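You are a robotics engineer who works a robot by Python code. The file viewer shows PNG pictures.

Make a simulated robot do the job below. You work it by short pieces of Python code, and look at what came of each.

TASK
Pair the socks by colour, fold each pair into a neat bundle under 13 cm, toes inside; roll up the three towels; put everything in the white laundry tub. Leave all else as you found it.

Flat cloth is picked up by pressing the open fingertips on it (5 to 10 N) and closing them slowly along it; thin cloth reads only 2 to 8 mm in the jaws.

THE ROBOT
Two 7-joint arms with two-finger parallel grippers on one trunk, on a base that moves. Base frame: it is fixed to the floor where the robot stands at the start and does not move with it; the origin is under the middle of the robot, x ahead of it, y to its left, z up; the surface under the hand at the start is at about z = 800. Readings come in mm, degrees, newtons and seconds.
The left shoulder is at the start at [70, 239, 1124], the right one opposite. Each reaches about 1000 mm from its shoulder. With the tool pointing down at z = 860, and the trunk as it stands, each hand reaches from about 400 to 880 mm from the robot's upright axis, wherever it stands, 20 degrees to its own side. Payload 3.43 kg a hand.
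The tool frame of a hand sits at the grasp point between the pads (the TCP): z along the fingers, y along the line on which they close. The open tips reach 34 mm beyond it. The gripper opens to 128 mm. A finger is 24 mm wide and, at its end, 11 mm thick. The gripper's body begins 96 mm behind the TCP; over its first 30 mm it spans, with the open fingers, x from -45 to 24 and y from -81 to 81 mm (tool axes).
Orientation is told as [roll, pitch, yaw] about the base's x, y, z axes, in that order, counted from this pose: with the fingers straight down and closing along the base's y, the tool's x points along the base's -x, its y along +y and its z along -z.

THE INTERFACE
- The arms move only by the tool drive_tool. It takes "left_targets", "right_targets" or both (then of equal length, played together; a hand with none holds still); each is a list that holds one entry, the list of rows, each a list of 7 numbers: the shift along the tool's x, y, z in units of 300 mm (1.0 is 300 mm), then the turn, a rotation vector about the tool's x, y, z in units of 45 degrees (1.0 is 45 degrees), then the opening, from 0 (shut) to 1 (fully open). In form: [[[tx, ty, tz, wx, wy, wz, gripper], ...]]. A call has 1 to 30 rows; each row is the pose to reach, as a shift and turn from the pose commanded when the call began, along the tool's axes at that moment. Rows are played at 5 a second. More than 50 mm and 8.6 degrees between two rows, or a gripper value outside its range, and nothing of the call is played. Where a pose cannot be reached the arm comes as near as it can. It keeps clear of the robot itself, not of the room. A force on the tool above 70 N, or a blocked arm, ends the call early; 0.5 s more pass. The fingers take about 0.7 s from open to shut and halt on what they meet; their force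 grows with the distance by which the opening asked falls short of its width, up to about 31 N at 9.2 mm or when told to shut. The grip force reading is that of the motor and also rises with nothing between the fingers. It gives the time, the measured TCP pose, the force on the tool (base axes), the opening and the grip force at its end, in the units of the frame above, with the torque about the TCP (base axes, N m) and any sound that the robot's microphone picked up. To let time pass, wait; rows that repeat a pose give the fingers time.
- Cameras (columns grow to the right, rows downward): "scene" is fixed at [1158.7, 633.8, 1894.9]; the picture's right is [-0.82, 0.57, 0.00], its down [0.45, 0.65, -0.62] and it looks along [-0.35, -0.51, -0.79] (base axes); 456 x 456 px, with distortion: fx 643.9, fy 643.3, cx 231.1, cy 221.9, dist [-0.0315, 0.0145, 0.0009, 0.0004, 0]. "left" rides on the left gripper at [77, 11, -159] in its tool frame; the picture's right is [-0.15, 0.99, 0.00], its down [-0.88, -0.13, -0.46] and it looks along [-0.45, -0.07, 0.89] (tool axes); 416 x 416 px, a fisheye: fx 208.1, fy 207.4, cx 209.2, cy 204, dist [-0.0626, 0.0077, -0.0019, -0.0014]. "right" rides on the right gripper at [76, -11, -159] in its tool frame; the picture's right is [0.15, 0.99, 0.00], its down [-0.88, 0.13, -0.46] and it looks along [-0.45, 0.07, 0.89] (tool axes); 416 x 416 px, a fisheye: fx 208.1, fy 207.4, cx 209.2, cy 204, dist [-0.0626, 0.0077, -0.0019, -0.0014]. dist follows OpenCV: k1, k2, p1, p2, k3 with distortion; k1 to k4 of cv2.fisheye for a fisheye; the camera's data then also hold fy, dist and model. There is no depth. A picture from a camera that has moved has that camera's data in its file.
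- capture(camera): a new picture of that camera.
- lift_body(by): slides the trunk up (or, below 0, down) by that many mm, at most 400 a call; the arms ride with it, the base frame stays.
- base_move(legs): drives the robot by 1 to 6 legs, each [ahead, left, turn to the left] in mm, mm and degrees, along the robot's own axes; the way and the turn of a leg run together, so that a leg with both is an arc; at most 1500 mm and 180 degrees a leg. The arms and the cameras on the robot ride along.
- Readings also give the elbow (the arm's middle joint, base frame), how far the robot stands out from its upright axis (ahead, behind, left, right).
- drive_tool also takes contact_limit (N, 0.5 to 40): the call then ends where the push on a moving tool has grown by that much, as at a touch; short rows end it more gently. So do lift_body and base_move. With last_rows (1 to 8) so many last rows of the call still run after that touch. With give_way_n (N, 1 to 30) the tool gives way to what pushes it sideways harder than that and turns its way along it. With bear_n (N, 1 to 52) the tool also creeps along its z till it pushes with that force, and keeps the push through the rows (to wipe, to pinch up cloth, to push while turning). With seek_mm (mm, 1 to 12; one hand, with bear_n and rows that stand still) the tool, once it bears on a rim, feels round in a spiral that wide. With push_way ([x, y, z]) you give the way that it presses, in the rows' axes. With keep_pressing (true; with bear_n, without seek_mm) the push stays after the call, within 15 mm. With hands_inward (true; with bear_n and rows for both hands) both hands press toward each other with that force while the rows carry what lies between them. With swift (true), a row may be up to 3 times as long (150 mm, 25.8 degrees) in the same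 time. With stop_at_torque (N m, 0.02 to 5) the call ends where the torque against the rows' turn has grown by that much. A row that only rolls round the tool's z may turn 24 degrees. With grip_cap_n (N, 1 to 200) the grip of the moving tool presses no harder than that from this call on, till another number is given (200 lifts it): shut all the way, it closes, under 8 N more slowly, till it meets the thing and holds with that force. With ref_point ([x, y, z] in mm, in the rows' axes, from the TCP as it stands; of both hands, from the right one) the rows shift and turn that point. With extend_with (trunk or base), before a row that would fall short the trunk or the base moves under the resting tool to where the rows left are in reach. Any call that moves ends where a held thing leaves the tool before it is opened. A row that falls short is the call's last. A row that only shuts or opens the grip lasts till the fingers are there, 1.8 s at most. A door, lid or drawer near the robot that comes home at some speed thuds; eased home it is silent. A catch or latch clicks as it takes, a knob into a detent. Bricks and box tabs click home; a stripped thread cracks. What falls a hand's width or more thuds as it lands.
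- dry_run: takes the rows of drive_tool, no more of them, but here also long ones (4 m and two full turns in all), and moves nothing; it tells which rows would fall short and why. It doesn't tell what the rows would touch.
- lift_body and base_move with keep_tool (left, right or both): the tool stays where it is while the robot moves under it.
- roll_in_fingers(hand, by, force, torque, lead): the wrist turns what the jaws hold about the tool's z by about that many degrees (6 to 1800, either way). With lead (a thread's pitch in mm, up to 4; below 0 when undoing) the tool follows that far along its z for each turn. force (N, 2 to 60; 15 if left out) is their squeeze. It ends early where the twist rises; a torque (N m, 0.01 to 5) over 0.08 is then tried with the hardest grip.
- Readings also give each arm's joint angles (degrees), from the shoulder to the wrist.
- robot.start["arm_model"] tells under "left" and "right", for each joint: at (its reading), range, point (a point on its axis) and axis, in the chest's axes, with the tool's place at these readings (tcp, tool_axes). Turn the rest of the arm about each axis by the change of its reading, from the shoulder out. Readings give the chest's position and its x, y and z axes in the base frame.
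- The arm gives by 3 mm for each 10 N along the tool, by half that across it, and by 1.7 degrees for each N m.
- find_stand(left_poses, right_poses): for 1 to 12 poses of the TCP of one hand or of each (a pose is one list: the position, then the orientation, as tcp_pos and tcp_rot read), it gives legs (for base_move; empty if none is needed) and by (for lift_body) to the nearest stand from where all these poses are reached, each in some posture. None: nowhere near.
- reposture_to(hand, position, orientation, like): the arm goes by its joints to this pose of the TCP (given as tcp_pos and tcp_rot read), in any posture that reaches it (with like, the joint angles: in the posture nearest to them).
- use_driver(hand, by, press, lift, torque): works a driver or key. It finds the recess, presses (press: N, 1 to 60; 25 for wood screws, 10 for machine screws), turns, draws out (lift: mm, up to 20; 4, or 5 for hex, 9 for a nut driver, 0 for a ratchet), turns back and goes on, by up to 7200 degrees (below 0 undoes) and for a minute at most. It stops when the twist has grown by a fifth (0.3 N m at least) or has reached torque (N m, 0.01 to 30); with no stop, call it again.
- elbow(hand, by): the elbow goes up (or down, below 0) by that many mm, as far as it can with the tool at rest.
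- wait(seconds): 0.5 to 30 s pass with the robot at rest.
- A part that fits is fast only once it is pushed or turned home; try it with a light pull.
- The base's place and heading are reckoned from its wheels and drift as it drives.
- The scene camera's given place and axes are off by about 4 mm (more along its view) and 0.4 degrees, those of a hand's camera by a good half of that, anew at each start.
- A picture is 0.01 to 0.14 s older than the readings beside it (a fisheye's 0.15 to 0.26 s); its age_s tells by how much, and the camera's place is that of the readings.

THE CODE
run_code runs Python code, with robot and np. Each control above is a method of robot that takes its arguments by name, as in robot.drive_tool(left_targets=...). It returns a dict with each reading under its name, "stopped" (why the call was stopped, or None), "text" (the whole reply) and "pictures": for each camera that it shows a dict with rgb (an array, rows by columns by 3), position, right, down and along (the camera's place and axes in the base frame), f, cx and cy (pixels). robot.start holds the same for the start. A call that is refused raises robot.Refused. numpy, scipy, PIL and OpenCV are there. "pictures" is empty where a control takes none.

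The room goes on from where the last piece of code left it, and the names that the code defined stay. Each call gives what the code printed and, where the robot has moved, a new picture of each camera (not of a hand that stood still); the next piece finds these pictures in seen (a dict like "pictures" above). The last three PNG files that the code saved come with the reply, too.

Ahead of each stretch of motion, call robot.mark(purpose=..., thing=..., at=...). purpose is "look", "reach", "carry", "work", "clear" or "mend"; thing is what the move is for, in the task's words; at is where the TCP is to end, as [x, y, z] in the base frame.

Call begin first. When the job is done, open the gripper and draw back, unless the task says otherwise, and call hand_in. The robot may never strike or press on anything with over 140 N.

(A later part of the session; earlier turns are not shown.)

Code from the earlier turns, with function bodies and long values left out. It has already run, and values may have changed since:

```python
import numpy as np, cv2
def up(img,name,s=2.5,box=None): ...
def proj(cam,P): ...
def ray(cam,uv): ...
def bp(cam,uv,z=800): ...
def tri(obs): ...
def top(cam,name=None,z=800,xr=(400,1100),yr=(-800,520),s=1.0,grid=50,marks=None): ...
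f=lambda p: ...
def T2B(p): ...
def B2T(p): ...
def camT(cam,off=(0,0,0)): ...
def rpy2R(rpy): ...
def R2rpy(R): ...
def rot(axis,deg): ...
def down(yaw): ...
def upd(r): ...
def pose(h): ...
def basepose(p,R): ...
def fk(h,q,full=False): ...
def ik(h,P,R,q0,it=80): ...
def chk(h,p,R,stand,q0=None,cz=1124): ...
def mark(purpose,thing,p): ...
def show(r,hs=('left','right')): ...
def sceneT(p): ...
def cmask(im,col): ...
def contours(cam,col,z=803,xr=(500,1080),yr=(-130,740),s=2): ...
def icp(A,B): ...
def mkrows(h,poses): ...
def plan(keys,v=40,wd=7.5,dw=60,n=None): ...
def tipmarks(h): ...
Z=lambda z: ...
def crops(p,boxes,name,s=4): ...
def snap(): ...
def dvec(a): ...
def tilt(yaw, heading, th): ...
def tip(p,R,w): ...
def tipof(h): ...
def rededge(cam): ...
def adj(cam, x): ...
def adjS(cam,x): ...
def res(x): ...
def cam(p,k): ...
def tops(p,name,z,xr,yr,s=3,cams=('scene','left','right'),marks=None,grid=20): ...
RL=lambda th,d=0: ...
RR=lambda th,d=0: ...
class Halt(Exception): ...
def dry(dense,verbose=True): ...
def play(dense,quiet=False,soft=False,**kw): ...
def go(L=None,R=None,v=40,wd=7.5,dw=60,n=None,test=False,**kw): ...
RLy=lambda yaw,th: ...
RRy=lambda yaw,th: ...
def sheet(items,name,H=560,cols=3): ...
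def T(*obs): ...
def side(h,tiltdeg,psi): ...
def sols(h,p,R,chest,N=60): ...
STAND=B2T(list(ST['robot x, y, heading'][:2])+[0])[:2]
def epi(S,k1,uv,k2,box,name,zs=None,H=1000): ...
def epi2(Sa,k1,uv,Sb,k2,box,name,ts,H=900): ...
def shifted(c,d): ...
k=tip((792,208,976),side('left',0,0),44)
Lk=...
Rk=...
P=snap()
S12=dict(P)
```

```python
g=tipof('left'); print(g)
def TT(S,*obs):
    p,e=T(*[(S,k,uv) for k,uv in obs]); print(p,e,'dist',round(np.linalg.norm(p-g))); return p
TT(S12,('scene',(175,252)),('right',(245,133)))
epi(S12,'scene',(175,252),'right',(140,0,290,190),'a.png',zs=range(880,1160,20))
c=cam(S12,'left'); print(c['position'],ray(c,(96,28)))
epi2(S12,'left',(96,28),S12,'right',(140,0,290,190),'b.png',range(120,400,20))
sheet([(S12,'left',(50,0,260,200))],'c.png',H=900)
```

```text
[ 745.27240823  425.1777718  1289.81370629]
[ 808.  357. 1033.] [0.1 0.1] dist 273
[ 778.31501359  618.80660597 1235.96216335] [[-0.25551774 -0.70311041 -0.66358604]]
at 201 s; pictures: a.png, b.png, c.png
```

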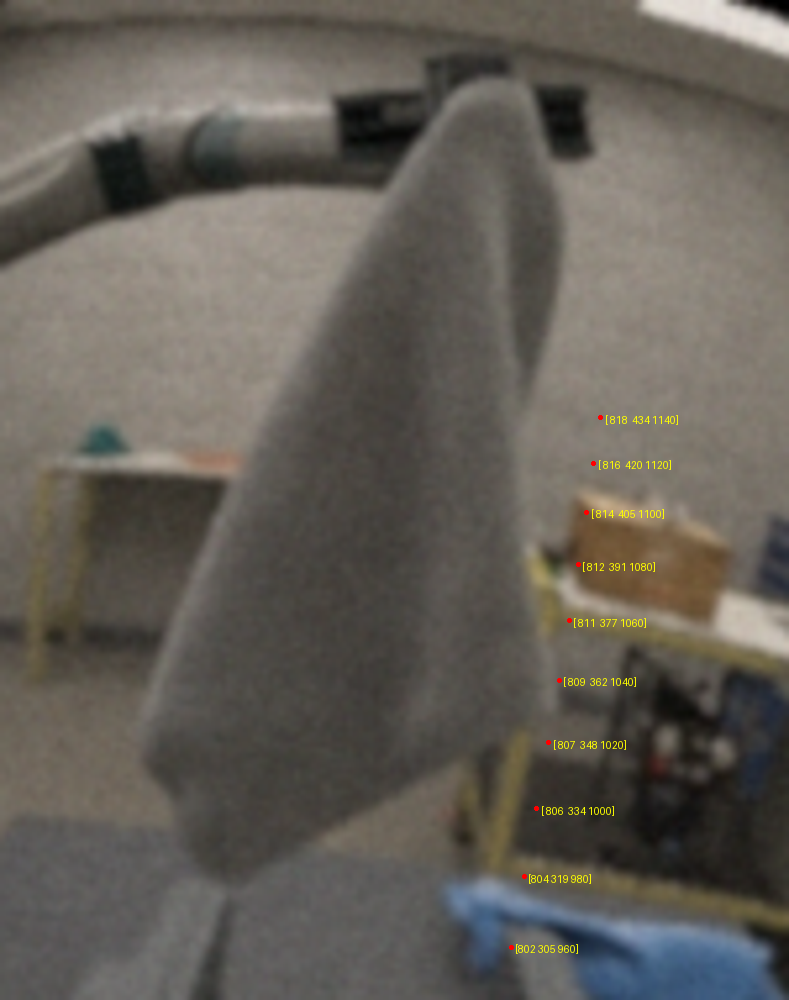

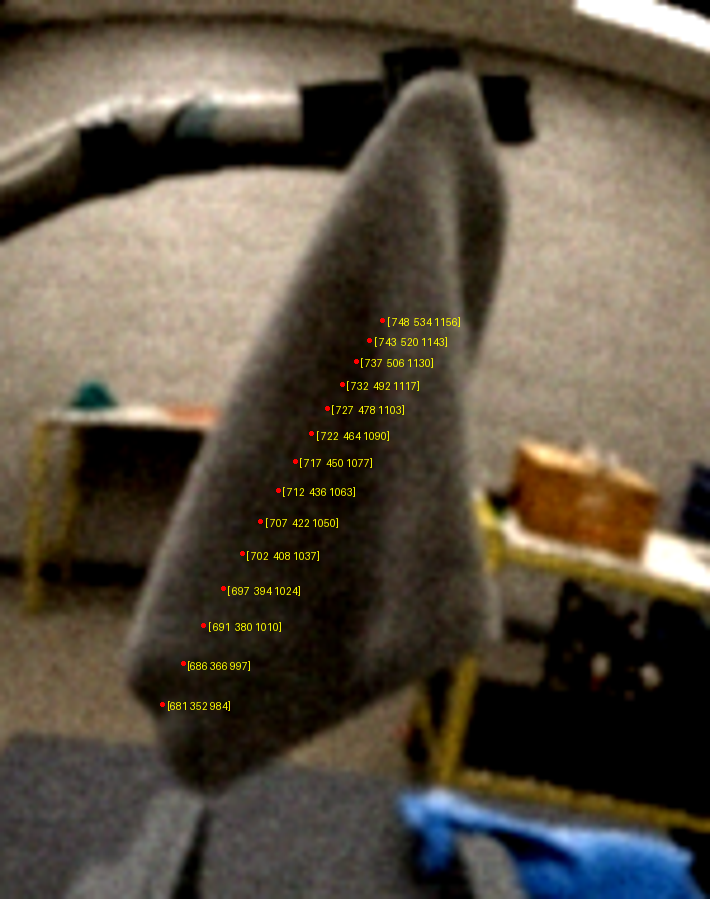

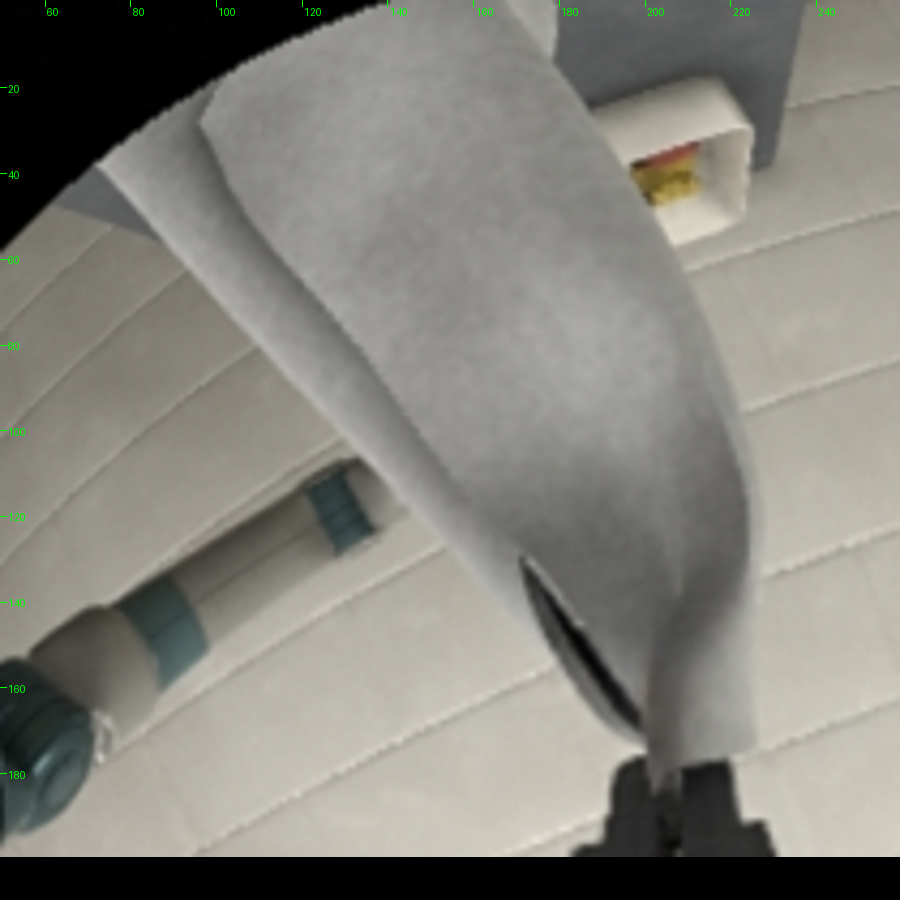

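```python
Lk=[tip((790,400,1290),rot('z',45)@side('left',5,165),0)]
Rk=[tip((690,255,1030),rot('z',-45)@side('right',8,0),50)]
chk('left',np.round(Lk[0][0]),Lk[0][1],STAND); chk('right',np.round(Rk[0][0]),Rk[0][1],STAND)
mark('reach','grey towel',Rk[0][0])
r=go(Lk,Rk,v=25,wd=5)
P=snap(); S13=dict(P); g=tipof('left')
up(P['right']['rgb'],'b.png',2.5); up(P['scene']['rgb'],'a.png',2.5)
```

```text
left [ 766.  424. 1293.] [ 131.   48. -106.  129.   33.  -31.   75.] 0.0 0.0 elbow [ 492.  910. 1323.]
right [ 666.  231. 1035.] [ 83.  73. -97. 143.  -5. -35. -94.] 92.0 9.2 elbow [ 410. -266. 1102.]
10 rows; right hand would fall short: row 9, 10 (row 9: joint 4 at its end (1 is at the shoulder); short by 13.0 mm and 4.0 degrees; the last pose is in reach with the trunk moved by 150.0 mm; with extend_with the robot looks for a place from which the rows are in reach)
Traceback (most recent call last):
  File "code75", line 6, in <module>
    r=go(Lk,Rk,v=25,wd=5)
  File "code44", line 30, in go
    if not dry(d,False): raise Halt('dry run')
                         ^^^^^^^^^^^^^^^^^^^^^
Halt: dry run
at 202 s; pictures: scene
```

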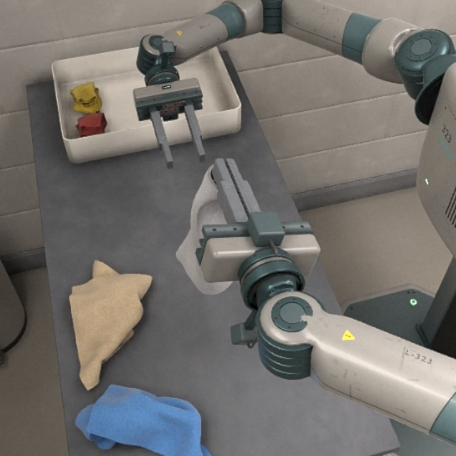

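```python
Lk=[tip((870,400,1290),rot('z',50)@side('left',5,165),0)]
Rk=[tip((780,255,1030),rot('z',-40)@side('right',8,0),50)]
chk('left',np.round(Lk[0][0]),Lk[0][1],STAND); chk('right',np.round(Rk[0][0]),Rk[0][1],STAND)
mark('reach','grey towel',Rk[0][0])
r=go(Lk,Rk,v=25,wd=5)
P=snap(); S13=dict(P); g=tipof('left')
up(P['right']['rgb'],'b.png',2.5); up(P['scene']['rgb'],'a.png',2.5)
```

```text
left [ 844.  422. 1293.] [ 126.   43. -105.  119.   33.  -31.   72.] 0.0 0.0 elbow [ 528.  883. 1316.]
right [ 758.  229. 1035.] [ 108.   63. -124.  134.  -32.  -21.  -60.] 0.1 0.0 elbow [ 465. -237. 1175.]
t 206.0 stopped None
  left [ 844.1  422.2 1293.5] [  70.9  -74.4 -111.5] w 2.8 g 30.8 F [-1.8  3.2 -2.1] q [ 129.   44. -107.  120.   32.  -31.   75.]
  right [ 757.9  228.5 1033.9] [ 1.000e-01  8.210e+01 -1.297e+02] w 49.2 g 0.0 F [-1.1  0.9 -1.2] q [ 118.   60. -136.  135.  -42.  -26.  -47.]
at 207 s; pictures: scene, right, left, b.png, a.png
```

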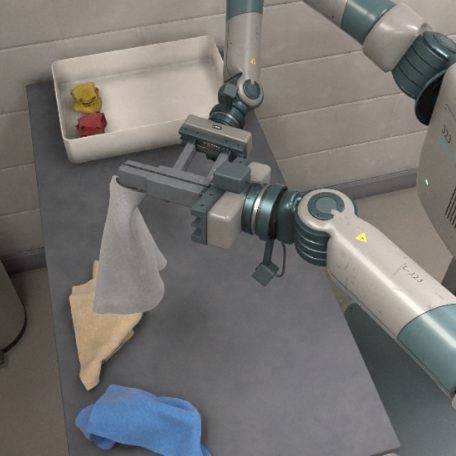

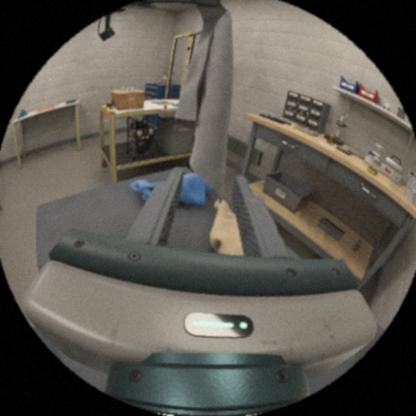

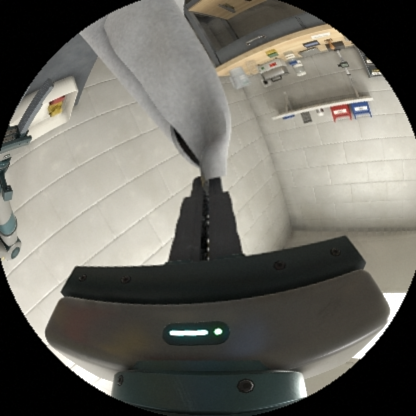

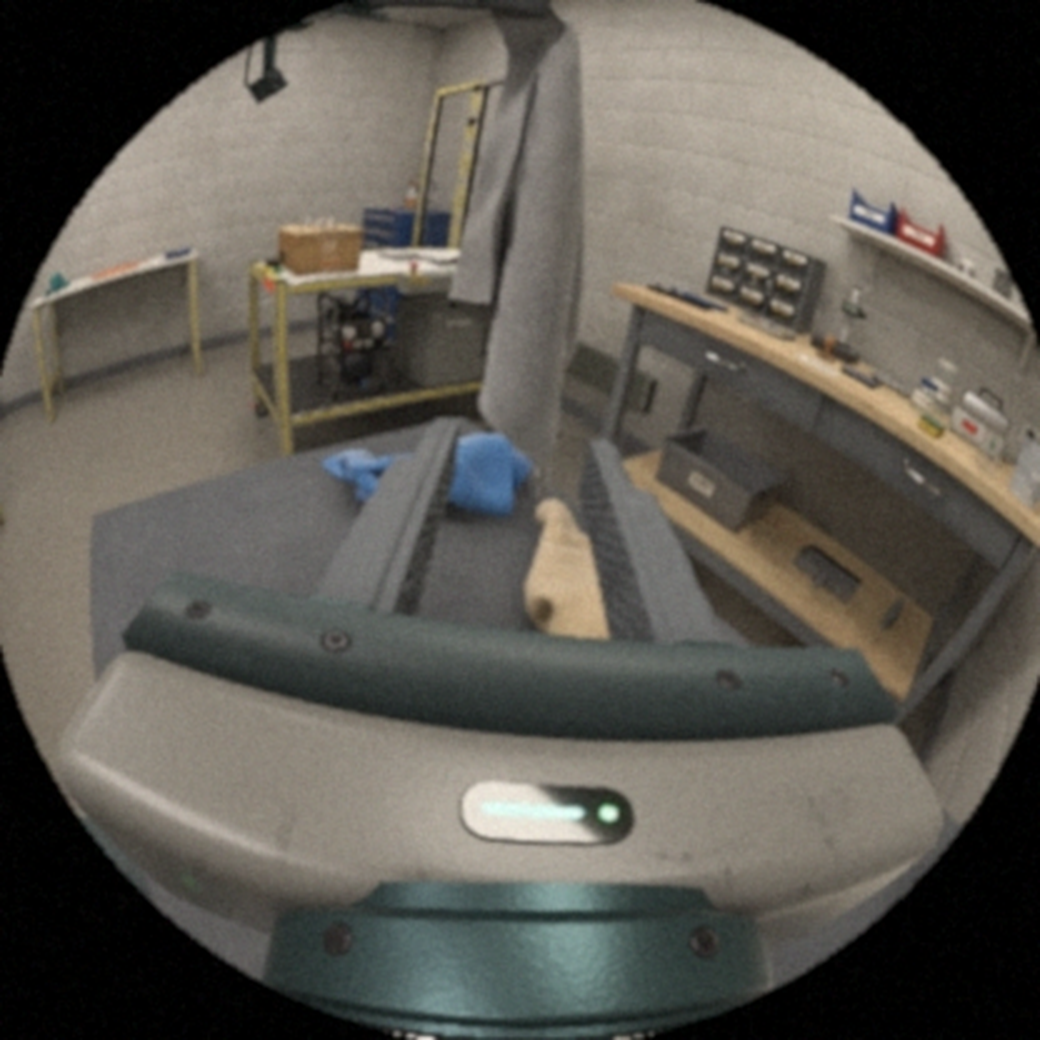

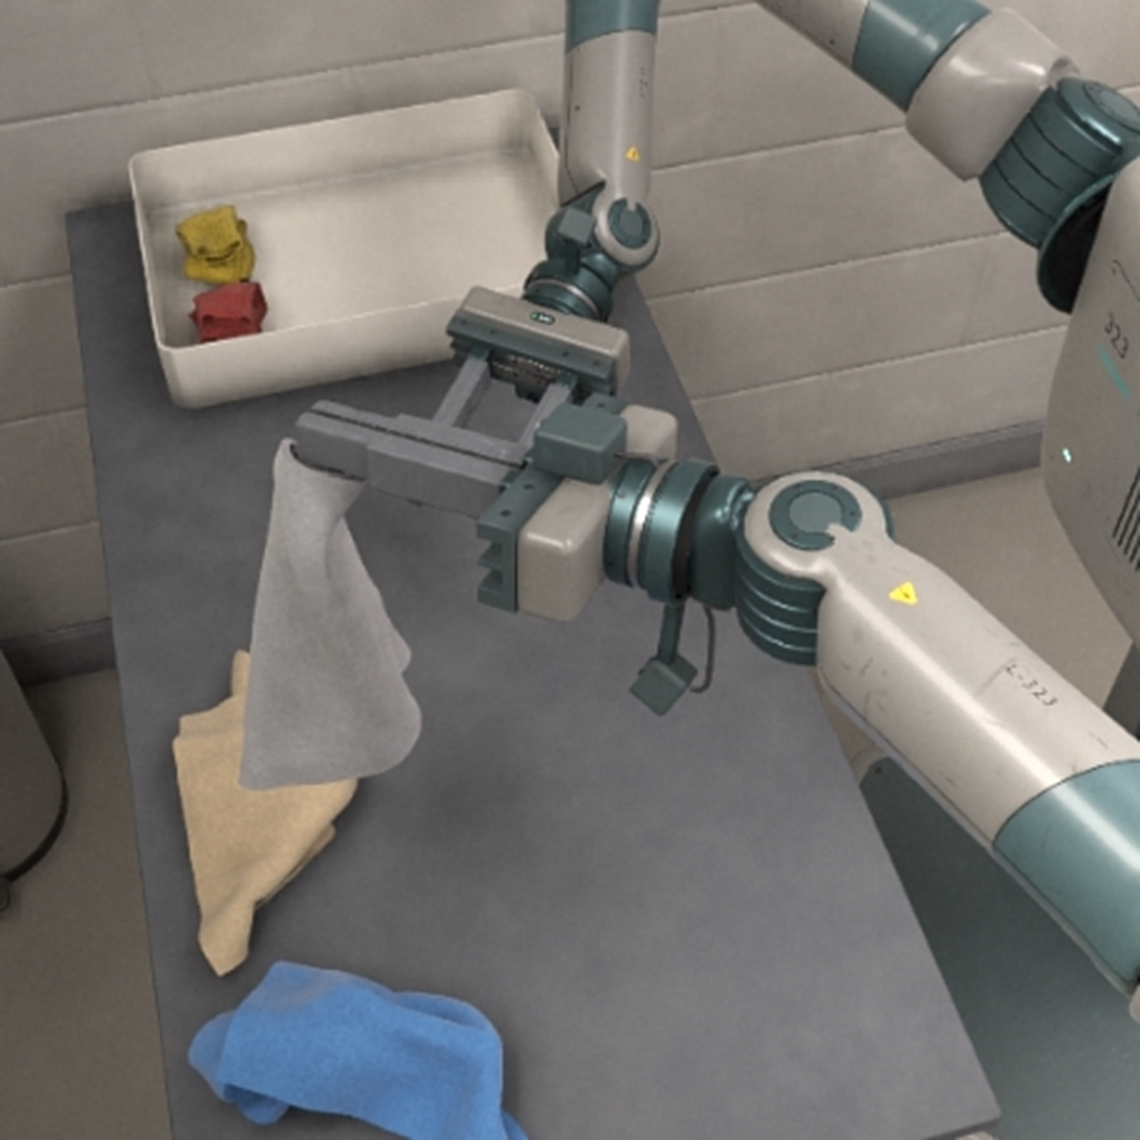

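```python
P=snap(); S13=dict(P)
sheet([(P,'right',(150,10,270,200)),(P,'scene',(85,165,185,325)),(P,'left',(60,0,240,190))],'a.png',H=800)
epi2(S13,'right',(196,121),S13,'left',(60,0,240,190),'b.png',range(220,440,20))
epi2(S13,'right',(196,121),S13,'scene',(85,205,185,325),'c.png',range(220,440,20))
```

```text
at 212 s; pictures: b.png, c.png
```

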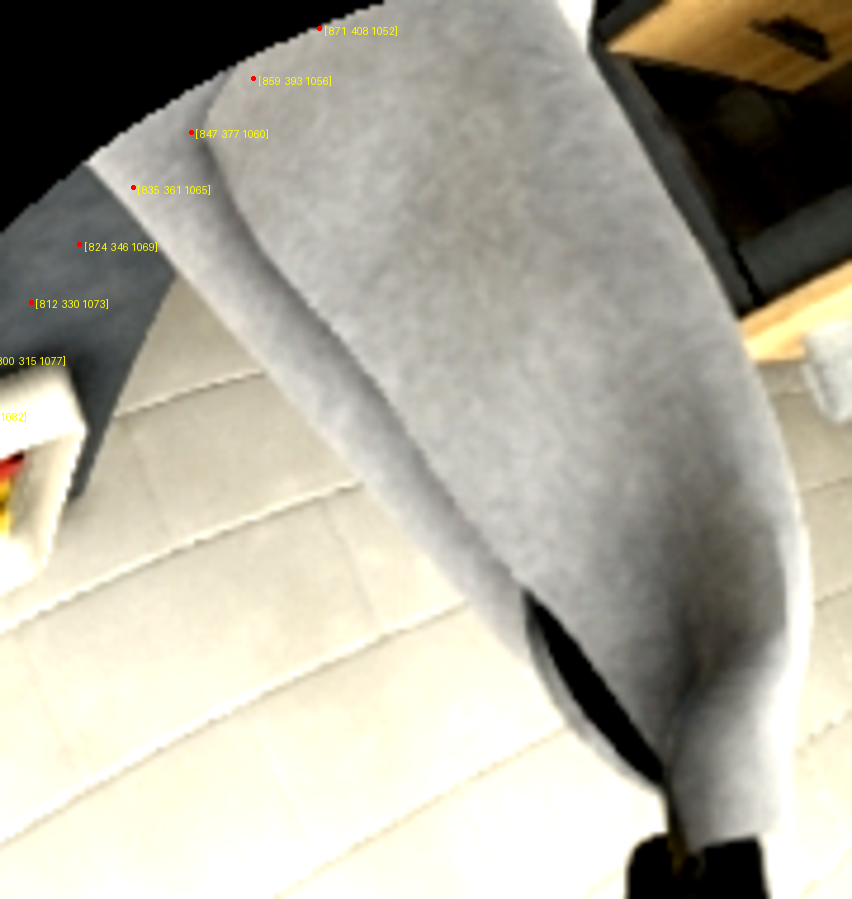

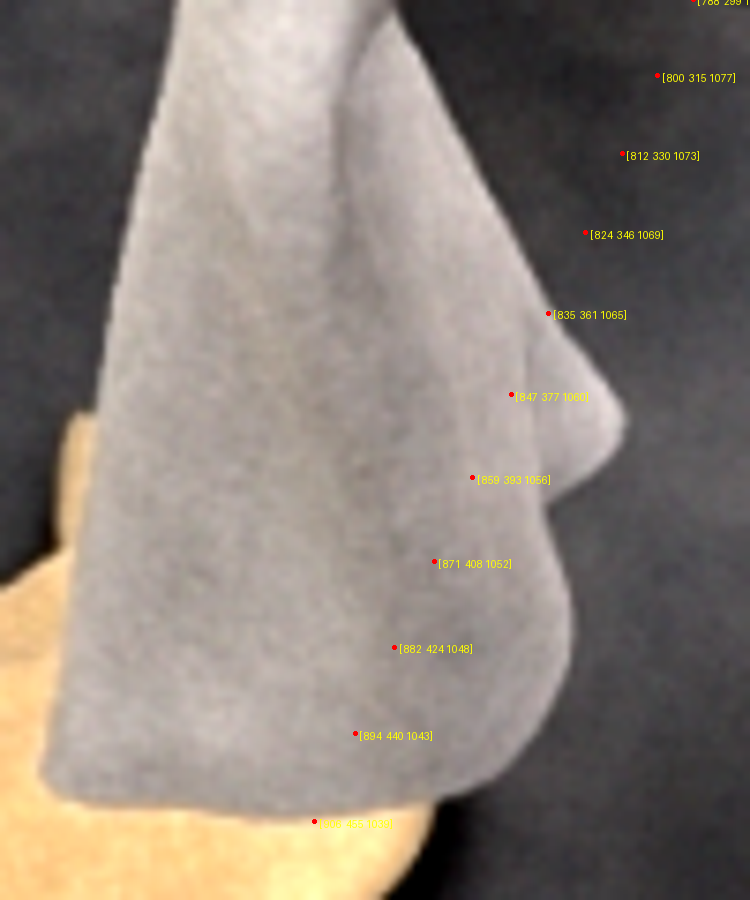

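View /workdir/runs/start0/a.png

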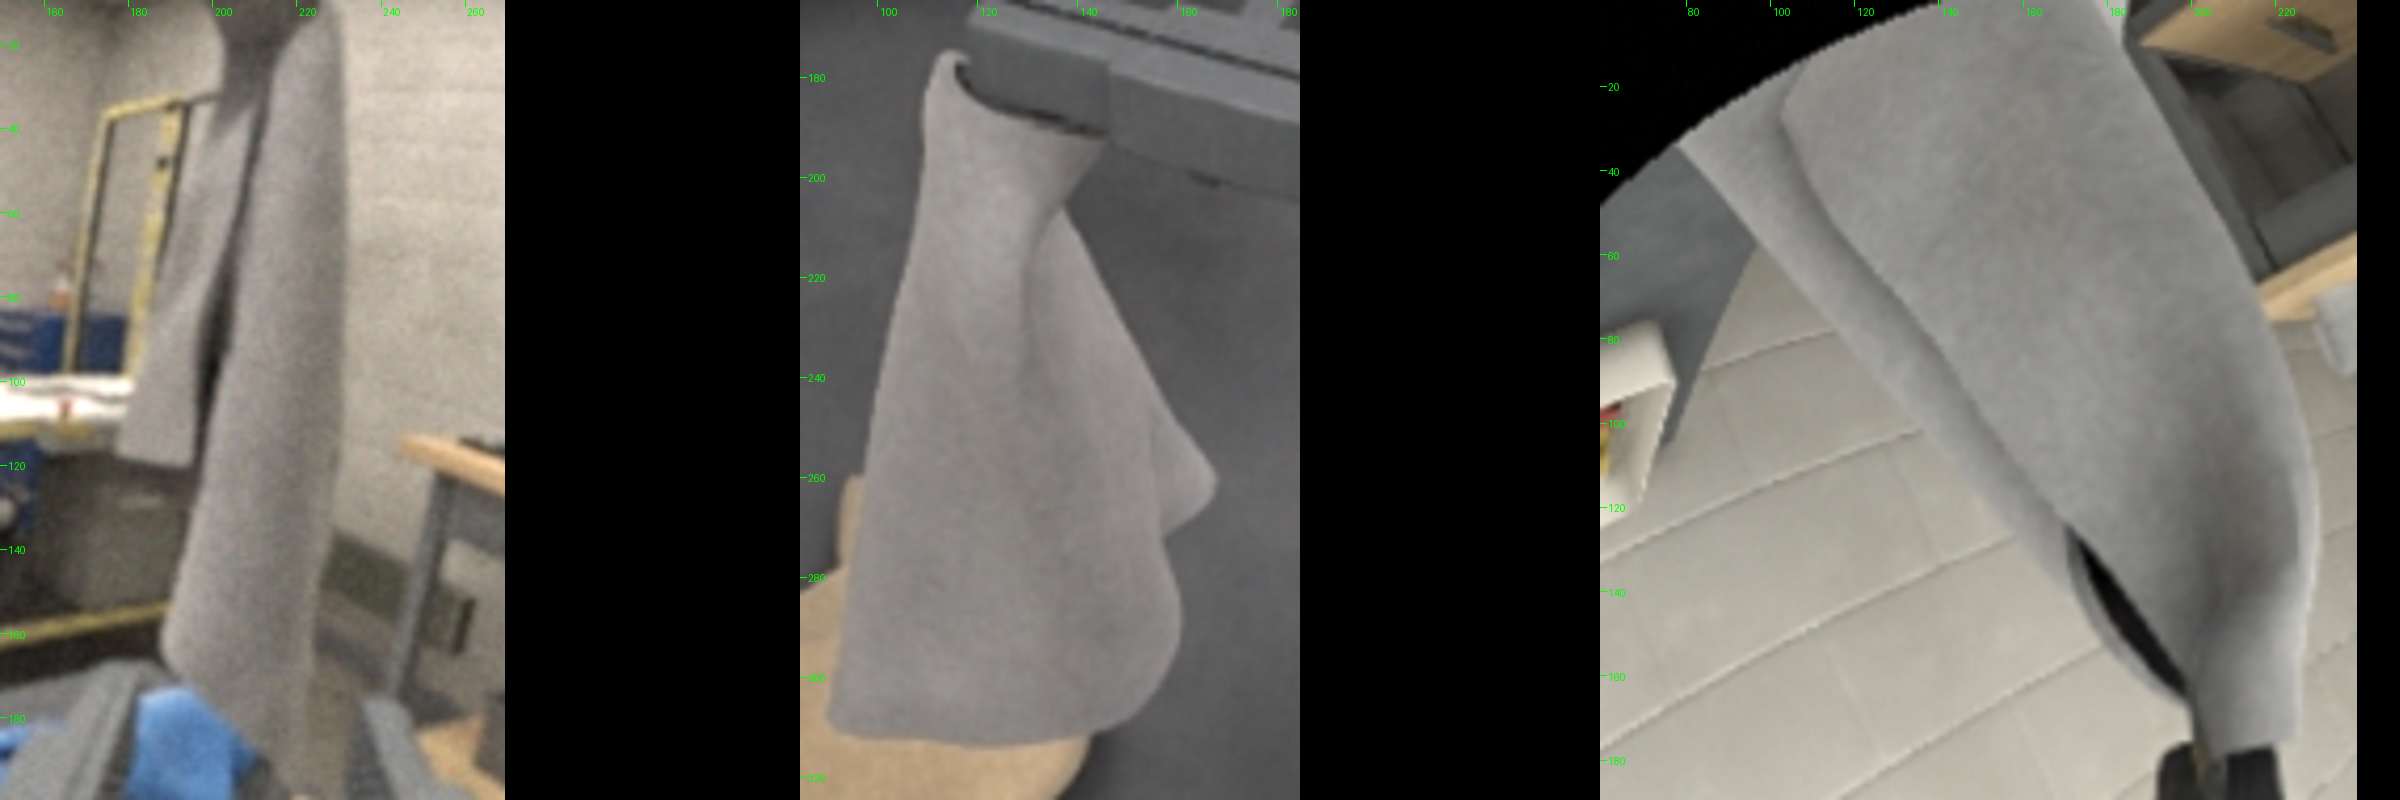

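```python
E=TT(S13,('right',(195,120)),('left',(102,27)))
for uv in [(160.5,283),(160.5,290),(158,298),(150,309)]: TT(S13,('right',(177,117.5)),('scene',uv))
TT(S13,('right',(188,161)),('scene',(168,261)))
f_=dvec(50); l_=dvec(140)
print(E@f_,E@l_)
c=cam(S13,'right')
for uv in [(177,117),(195,120),(198,120),(229,120)]:
    d=ray(c,uv)[0]
    for f in (810,835,860):
        p=c['position']+d*(f-c['position']@f_)/(d@f_); print(uv,f,round(p@l_),round(p[2]),end=' | ')
    print()
print(tipof('right')@f_,tipof('right')@l_)
```

```text
[ 848.  380. 1062.] [1. 1.] dist 230
[ 844.  426. 1056.] [1.1 1.1] dist 237
[ 848.  435. 1053.] [0.6 0.6] dist 241
[ 855.  447. 1050.] [0.8 0.8] dist 245
[ 868.  462. 1047.] [2.2 2.2] dist 251
[ 822.  352. 1006.] [0.9 0.9] dist 293
836.180781399397 -405.34639608400823
(177, 117) 810 -380 1068 | (177, 117) 835 -377 1063 | (177, 117) 860 -373 1058 | 
(195, 120) 810 -406 1067 | (195, 120) 835 -405 1061 | (195, 120) 860 -403 1056 | 
(198, 120) 810 -410 1067 | (198, 120) 835 -409 1062 | (198, 120) 860 -408 1057 | 
(229, 120) 810 -453 1074 | (229, 120) 835 -456 1069 | (229, 120) 860 -458 1065 | 
695.9246152296763 -433.591820333891
at 212 s; pictures: none, as the robot has not moved
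```

```python
fl=lambda f,l,z: f*f_+l*l_+Z(z)
Rh=rot('z',-38)@side('right',2,0)
mark('reach','grey towel',fl(830,-388,1073))
r=go(R=[tip(fl(770,-391,1068),Rh,44),tip(fl(815,-387,1072),Rh,44)],v=[25,14],quiet=True)
P=snap(); S14=dict(P)
sheet([(P,'right',(130,60,290,240)),(P,'scene',(85,185,225,325)),(P,'left',(40,0,160,120))],'a.png',H=650)
```

```text
at 215 s; pictures: scene, right, a.png
```

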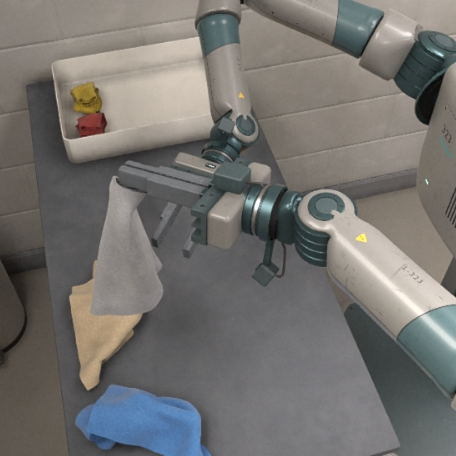

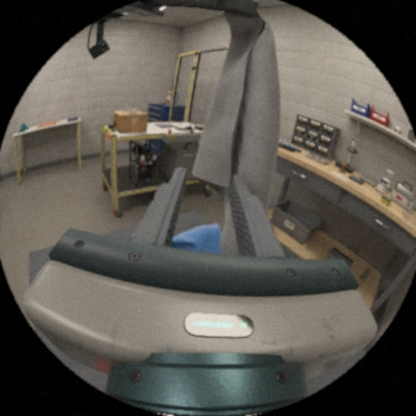

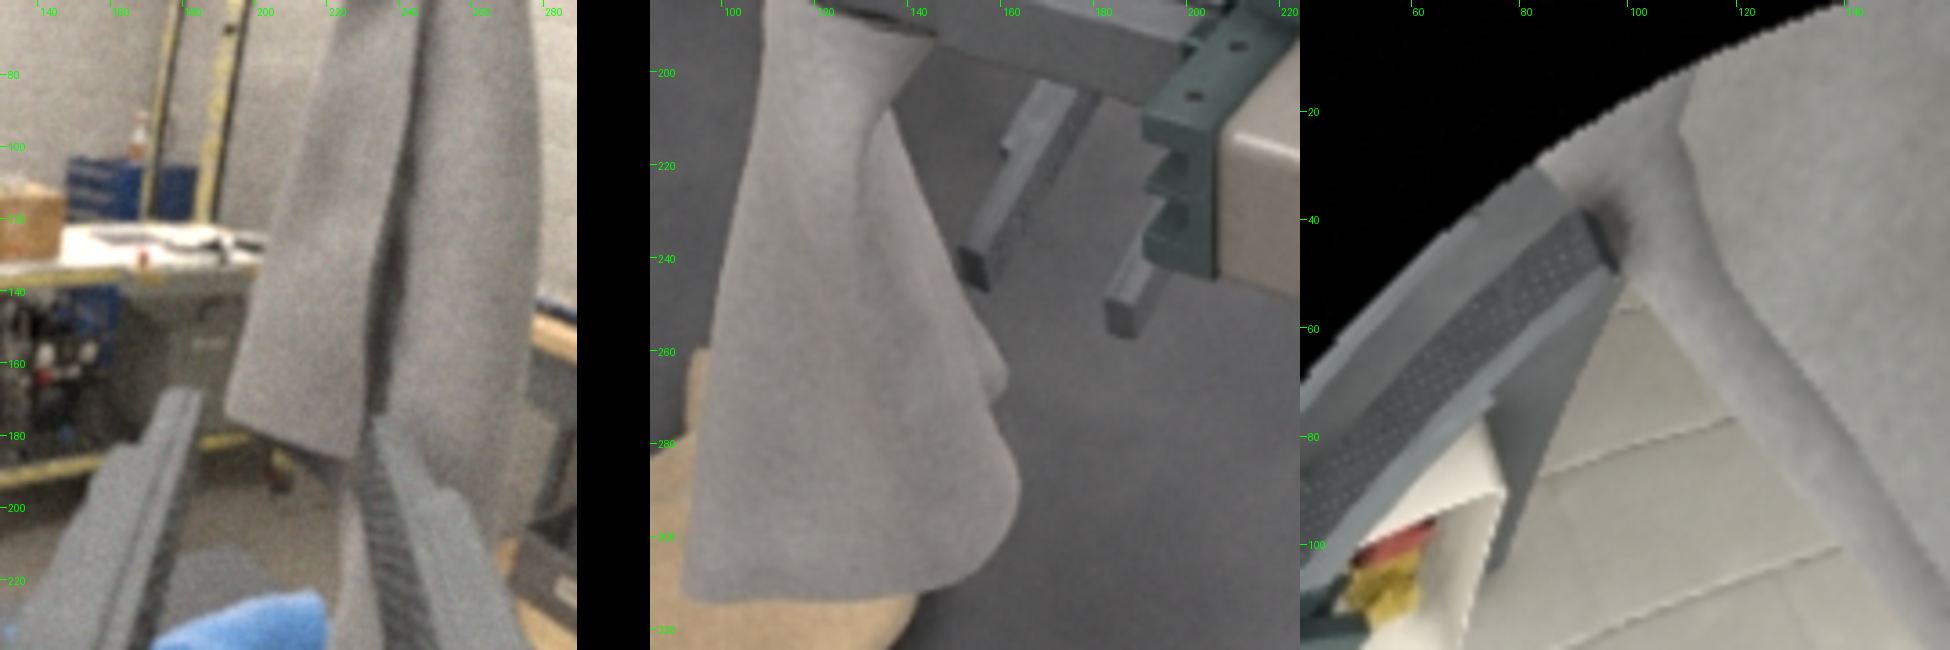

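```python
Rh2=rot('z',-25)@side('right',2,0)
mark('reach','grey towel',fl(795,-395,1073))
r=go(R=[tip(fl(806,-374,1072),Rh,44),tip(fl(826,-373,1072),Rh,44),tip(fl(832,-390,1072),Rh2,40)],n=[2,2,4],quiet=True)
P=snap(); S14=dict(P)
sheet([(P,'right',(130,60,290,240)),(P,'scene',(85,185,225,325)),(P,'left',(40,0,160,120))],'a.png',H=650)
```

```text
at 218 s; pictures: scene, right, a.png
```

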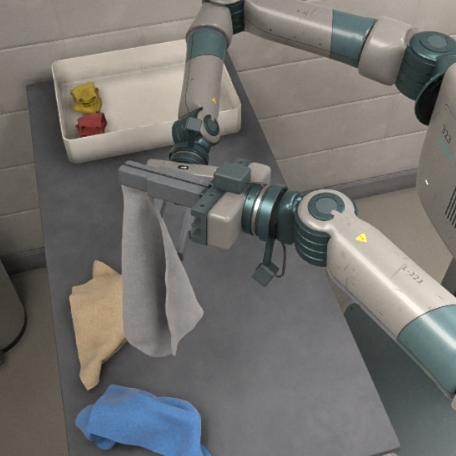

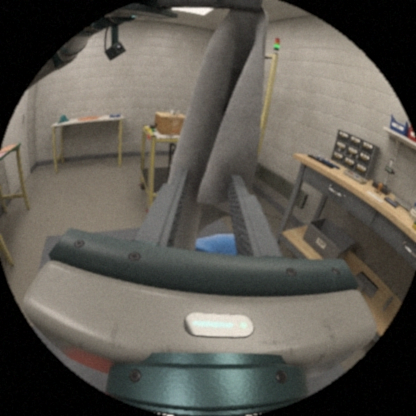

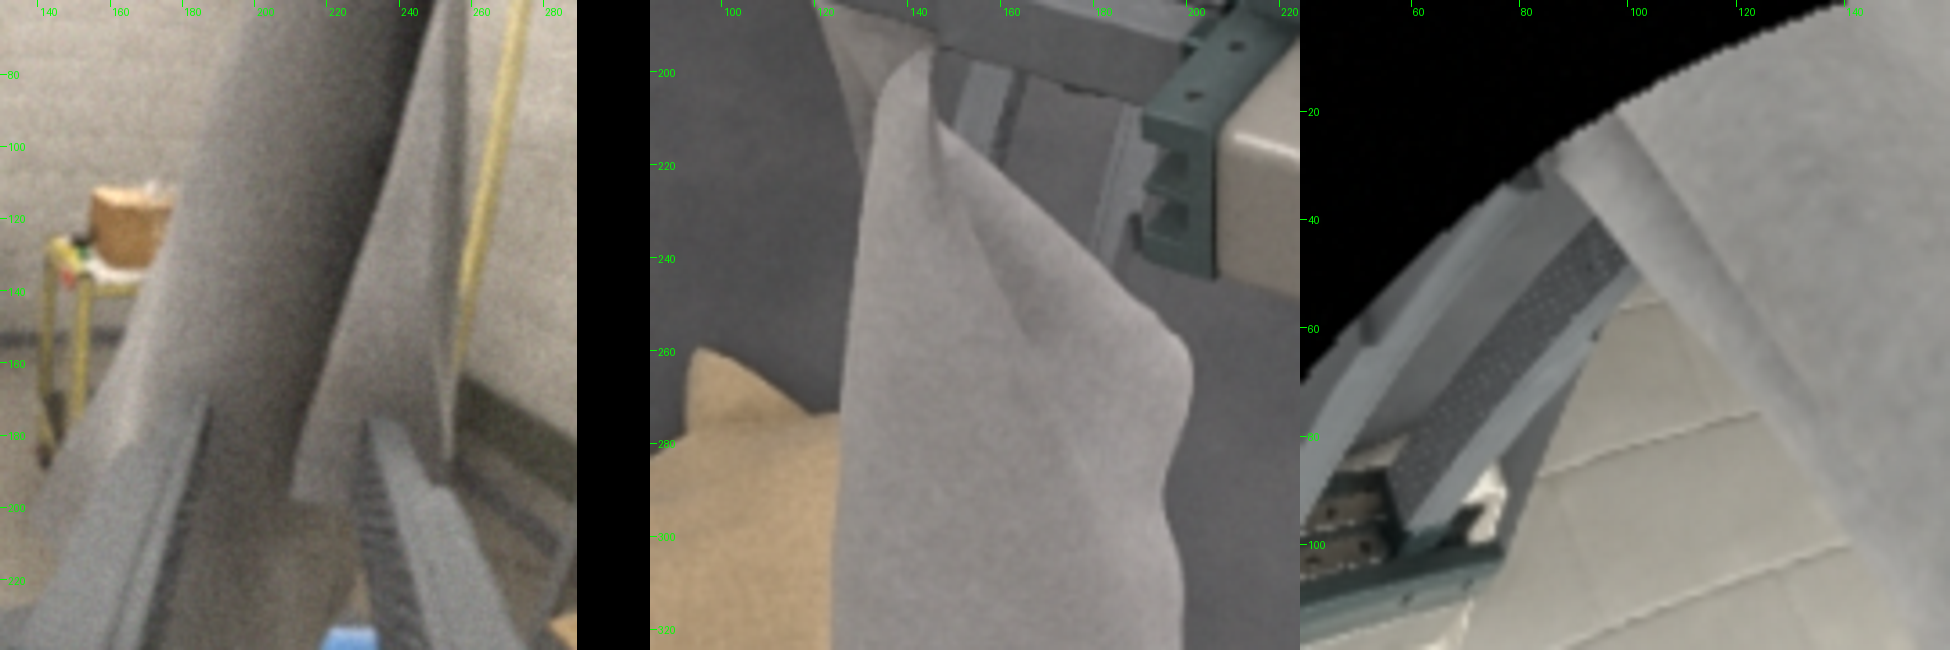

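```python
P=snap(); S15=dict(P)
sheet([(P,'right',(110,0,310,260)),(P,'scene',(85,165,245,375)),(P,'left',(40,0,260,220))],'a.png',H=680)
print(tipof('right'),tipof('left'))
```

```text
[ 833.93139867  386.05542389 1072.11538468] [ 869.80271125  401.14772697 1290.5568524 ]
at 223 s; pictures: none, as the robot has not moved
```

View /workdir/runs/start0/a.png

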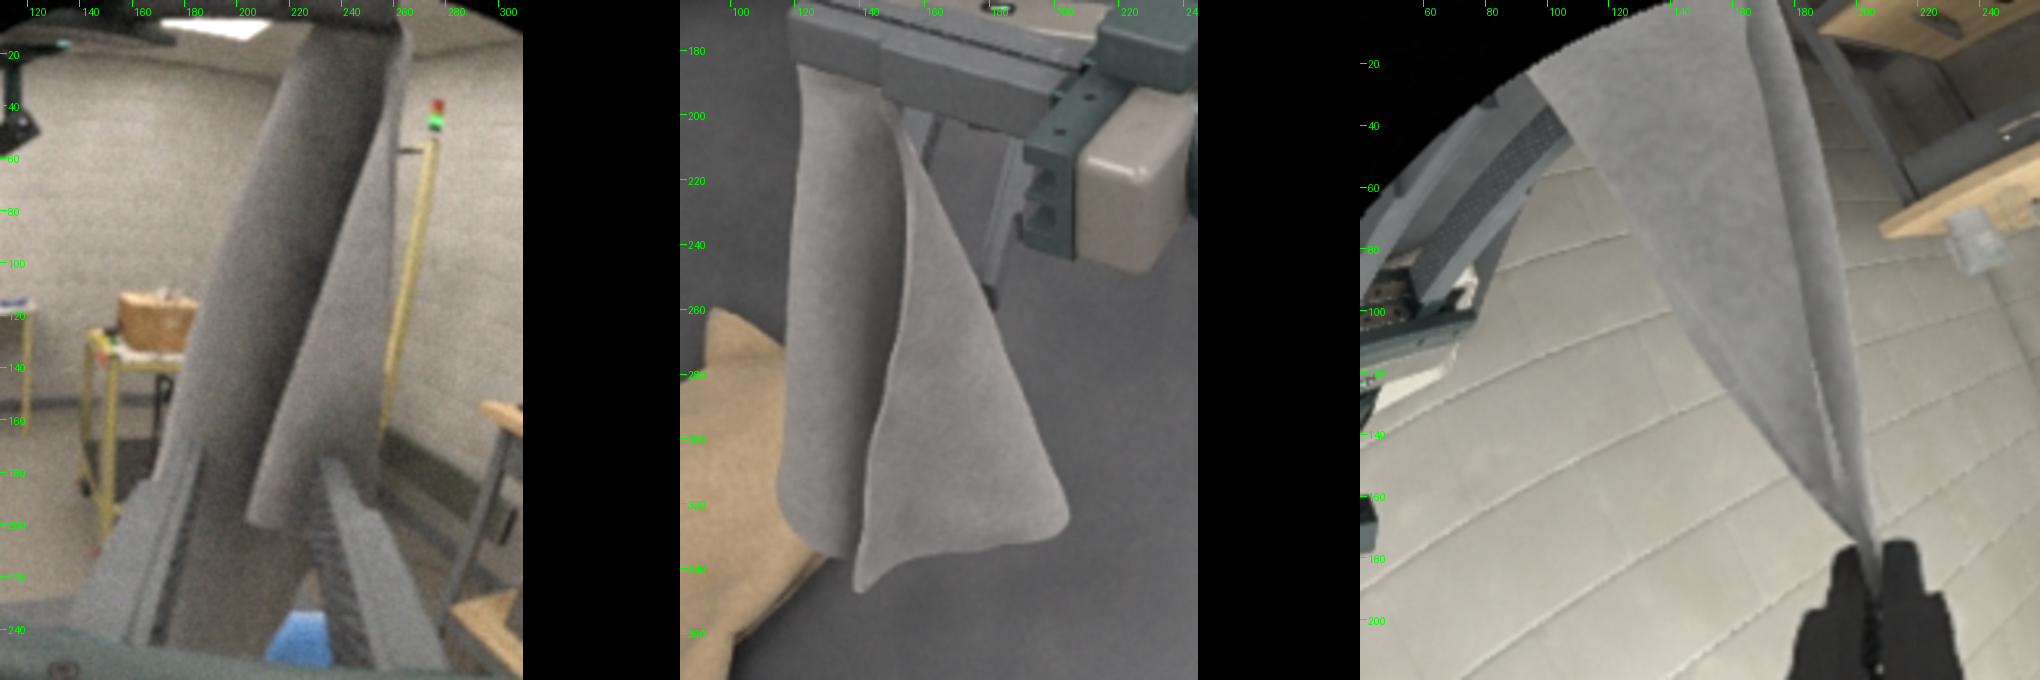

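```python
P=snap(); 
print([np.abs(P[k]['rgb'].astype(float)-S15[k]['rgb']).mean() for k in P])
S15=dict(P); g=tipof('left')
sheet([(P,'right',(150,100,290,260)),(P,'scene',(95,230,225,360))],'a.png',H=800)
epi2(S15,'right',(205,199),S15,'scene',(95,230,225,360),'b.png',range(220,400,20))
c=cam(S15,'right'); d=ray(c,(205,199))[0]
for t in range(220,400,20): p=c['position']+d*t; print(t,np.round(p),round(np.linalg.norm(p-g)))
c=cam(S15,'scene'); d=ray(c,(140,347))[0]
for z in range(960,1060,20): p=c['position']+d*(z-c['position'][2])/d[2]; print(np.round(p),round(np.linalg.norm(p-g)),np.round(proj(cam(S15,'right'),p)))
```

```text
[np.float64(1.775305863342567), np.float64(3.2100456884861934), np.float64(6.71945882642998)]
220 [ 839.  396. 1050.] 242
240 [ 847.  411. 1041.] 251
260 [ 855.  427. 1032.] 260
280 [ 864.  443. 1023.] 271
300 [ 872.  458. 1013.] 283
320 [ 880.  474. 1004.] 296
340 [889. 490. 995.] 309
360 [897. 505. 986.] 323
380 [905. 521. 976.] 338
[897. 473. 960.] 339 [211. 222.]
[897. 484. 980.] 323 [210. 208.]
[ 897.  495. 1000.] 306 [209. 195.]
[ 896.  505. 1020.] 291 [208. 181.]
[ 896.  516. 1040.] 277 [206. 167.]
at 223 s; pictures: a.png, b.png
```

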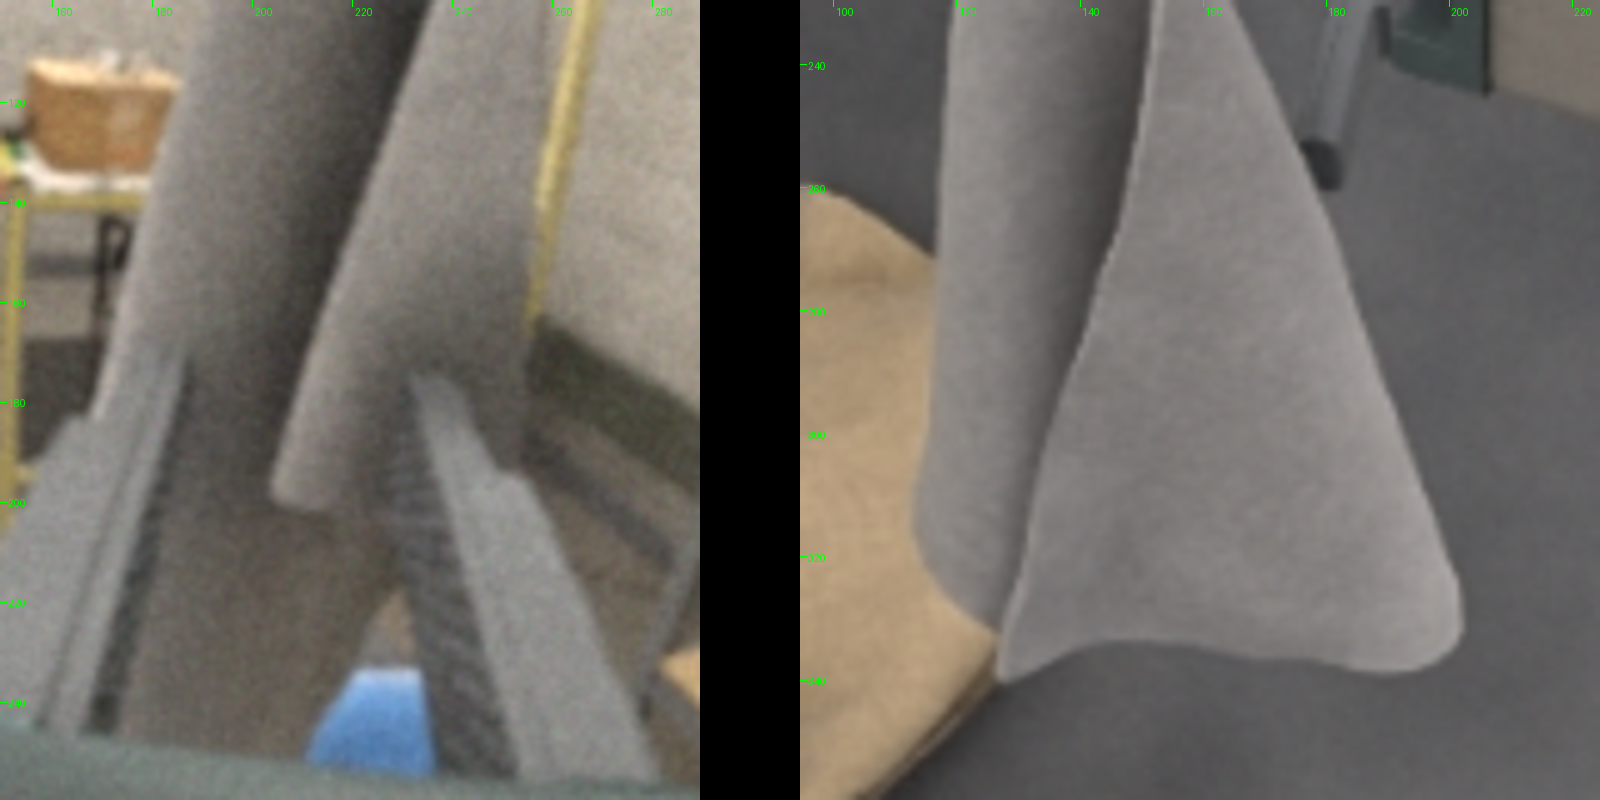

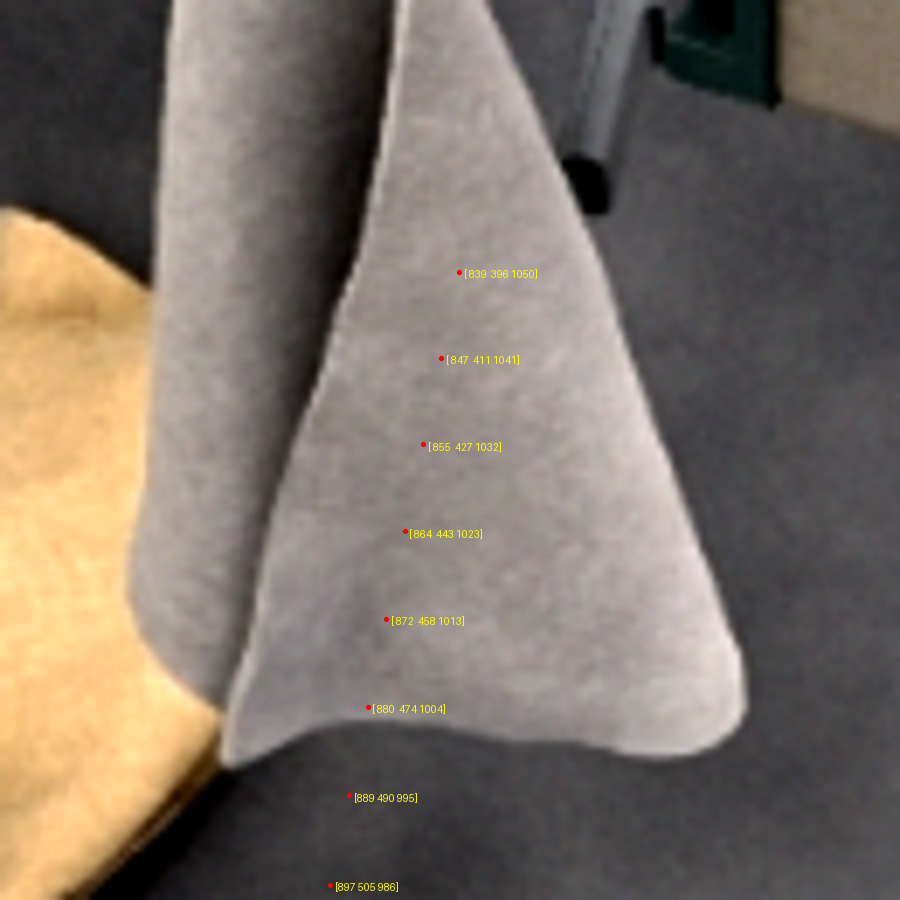

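```python
t=tipof('right')
mark('reach','grey towel',t+[-45,-35,-45])
r=go(R=[tip(t+[-28,-35,-10],Rh2,40),tip(t+[-50,-25,-48],rot('z',-40)@side('right',2,0),40)],v=18,wd=5,quiet=True)
r=upd(robot.wait(seconds=1.5))
P=snap(); S16=dict(P)
sheet([(P,'right',(130,20,330,240)),(P,'scene',(85,165,245,375))],'a.png',H=850)
```

```text
at 229 s; pictures: scene, right, a.png
```

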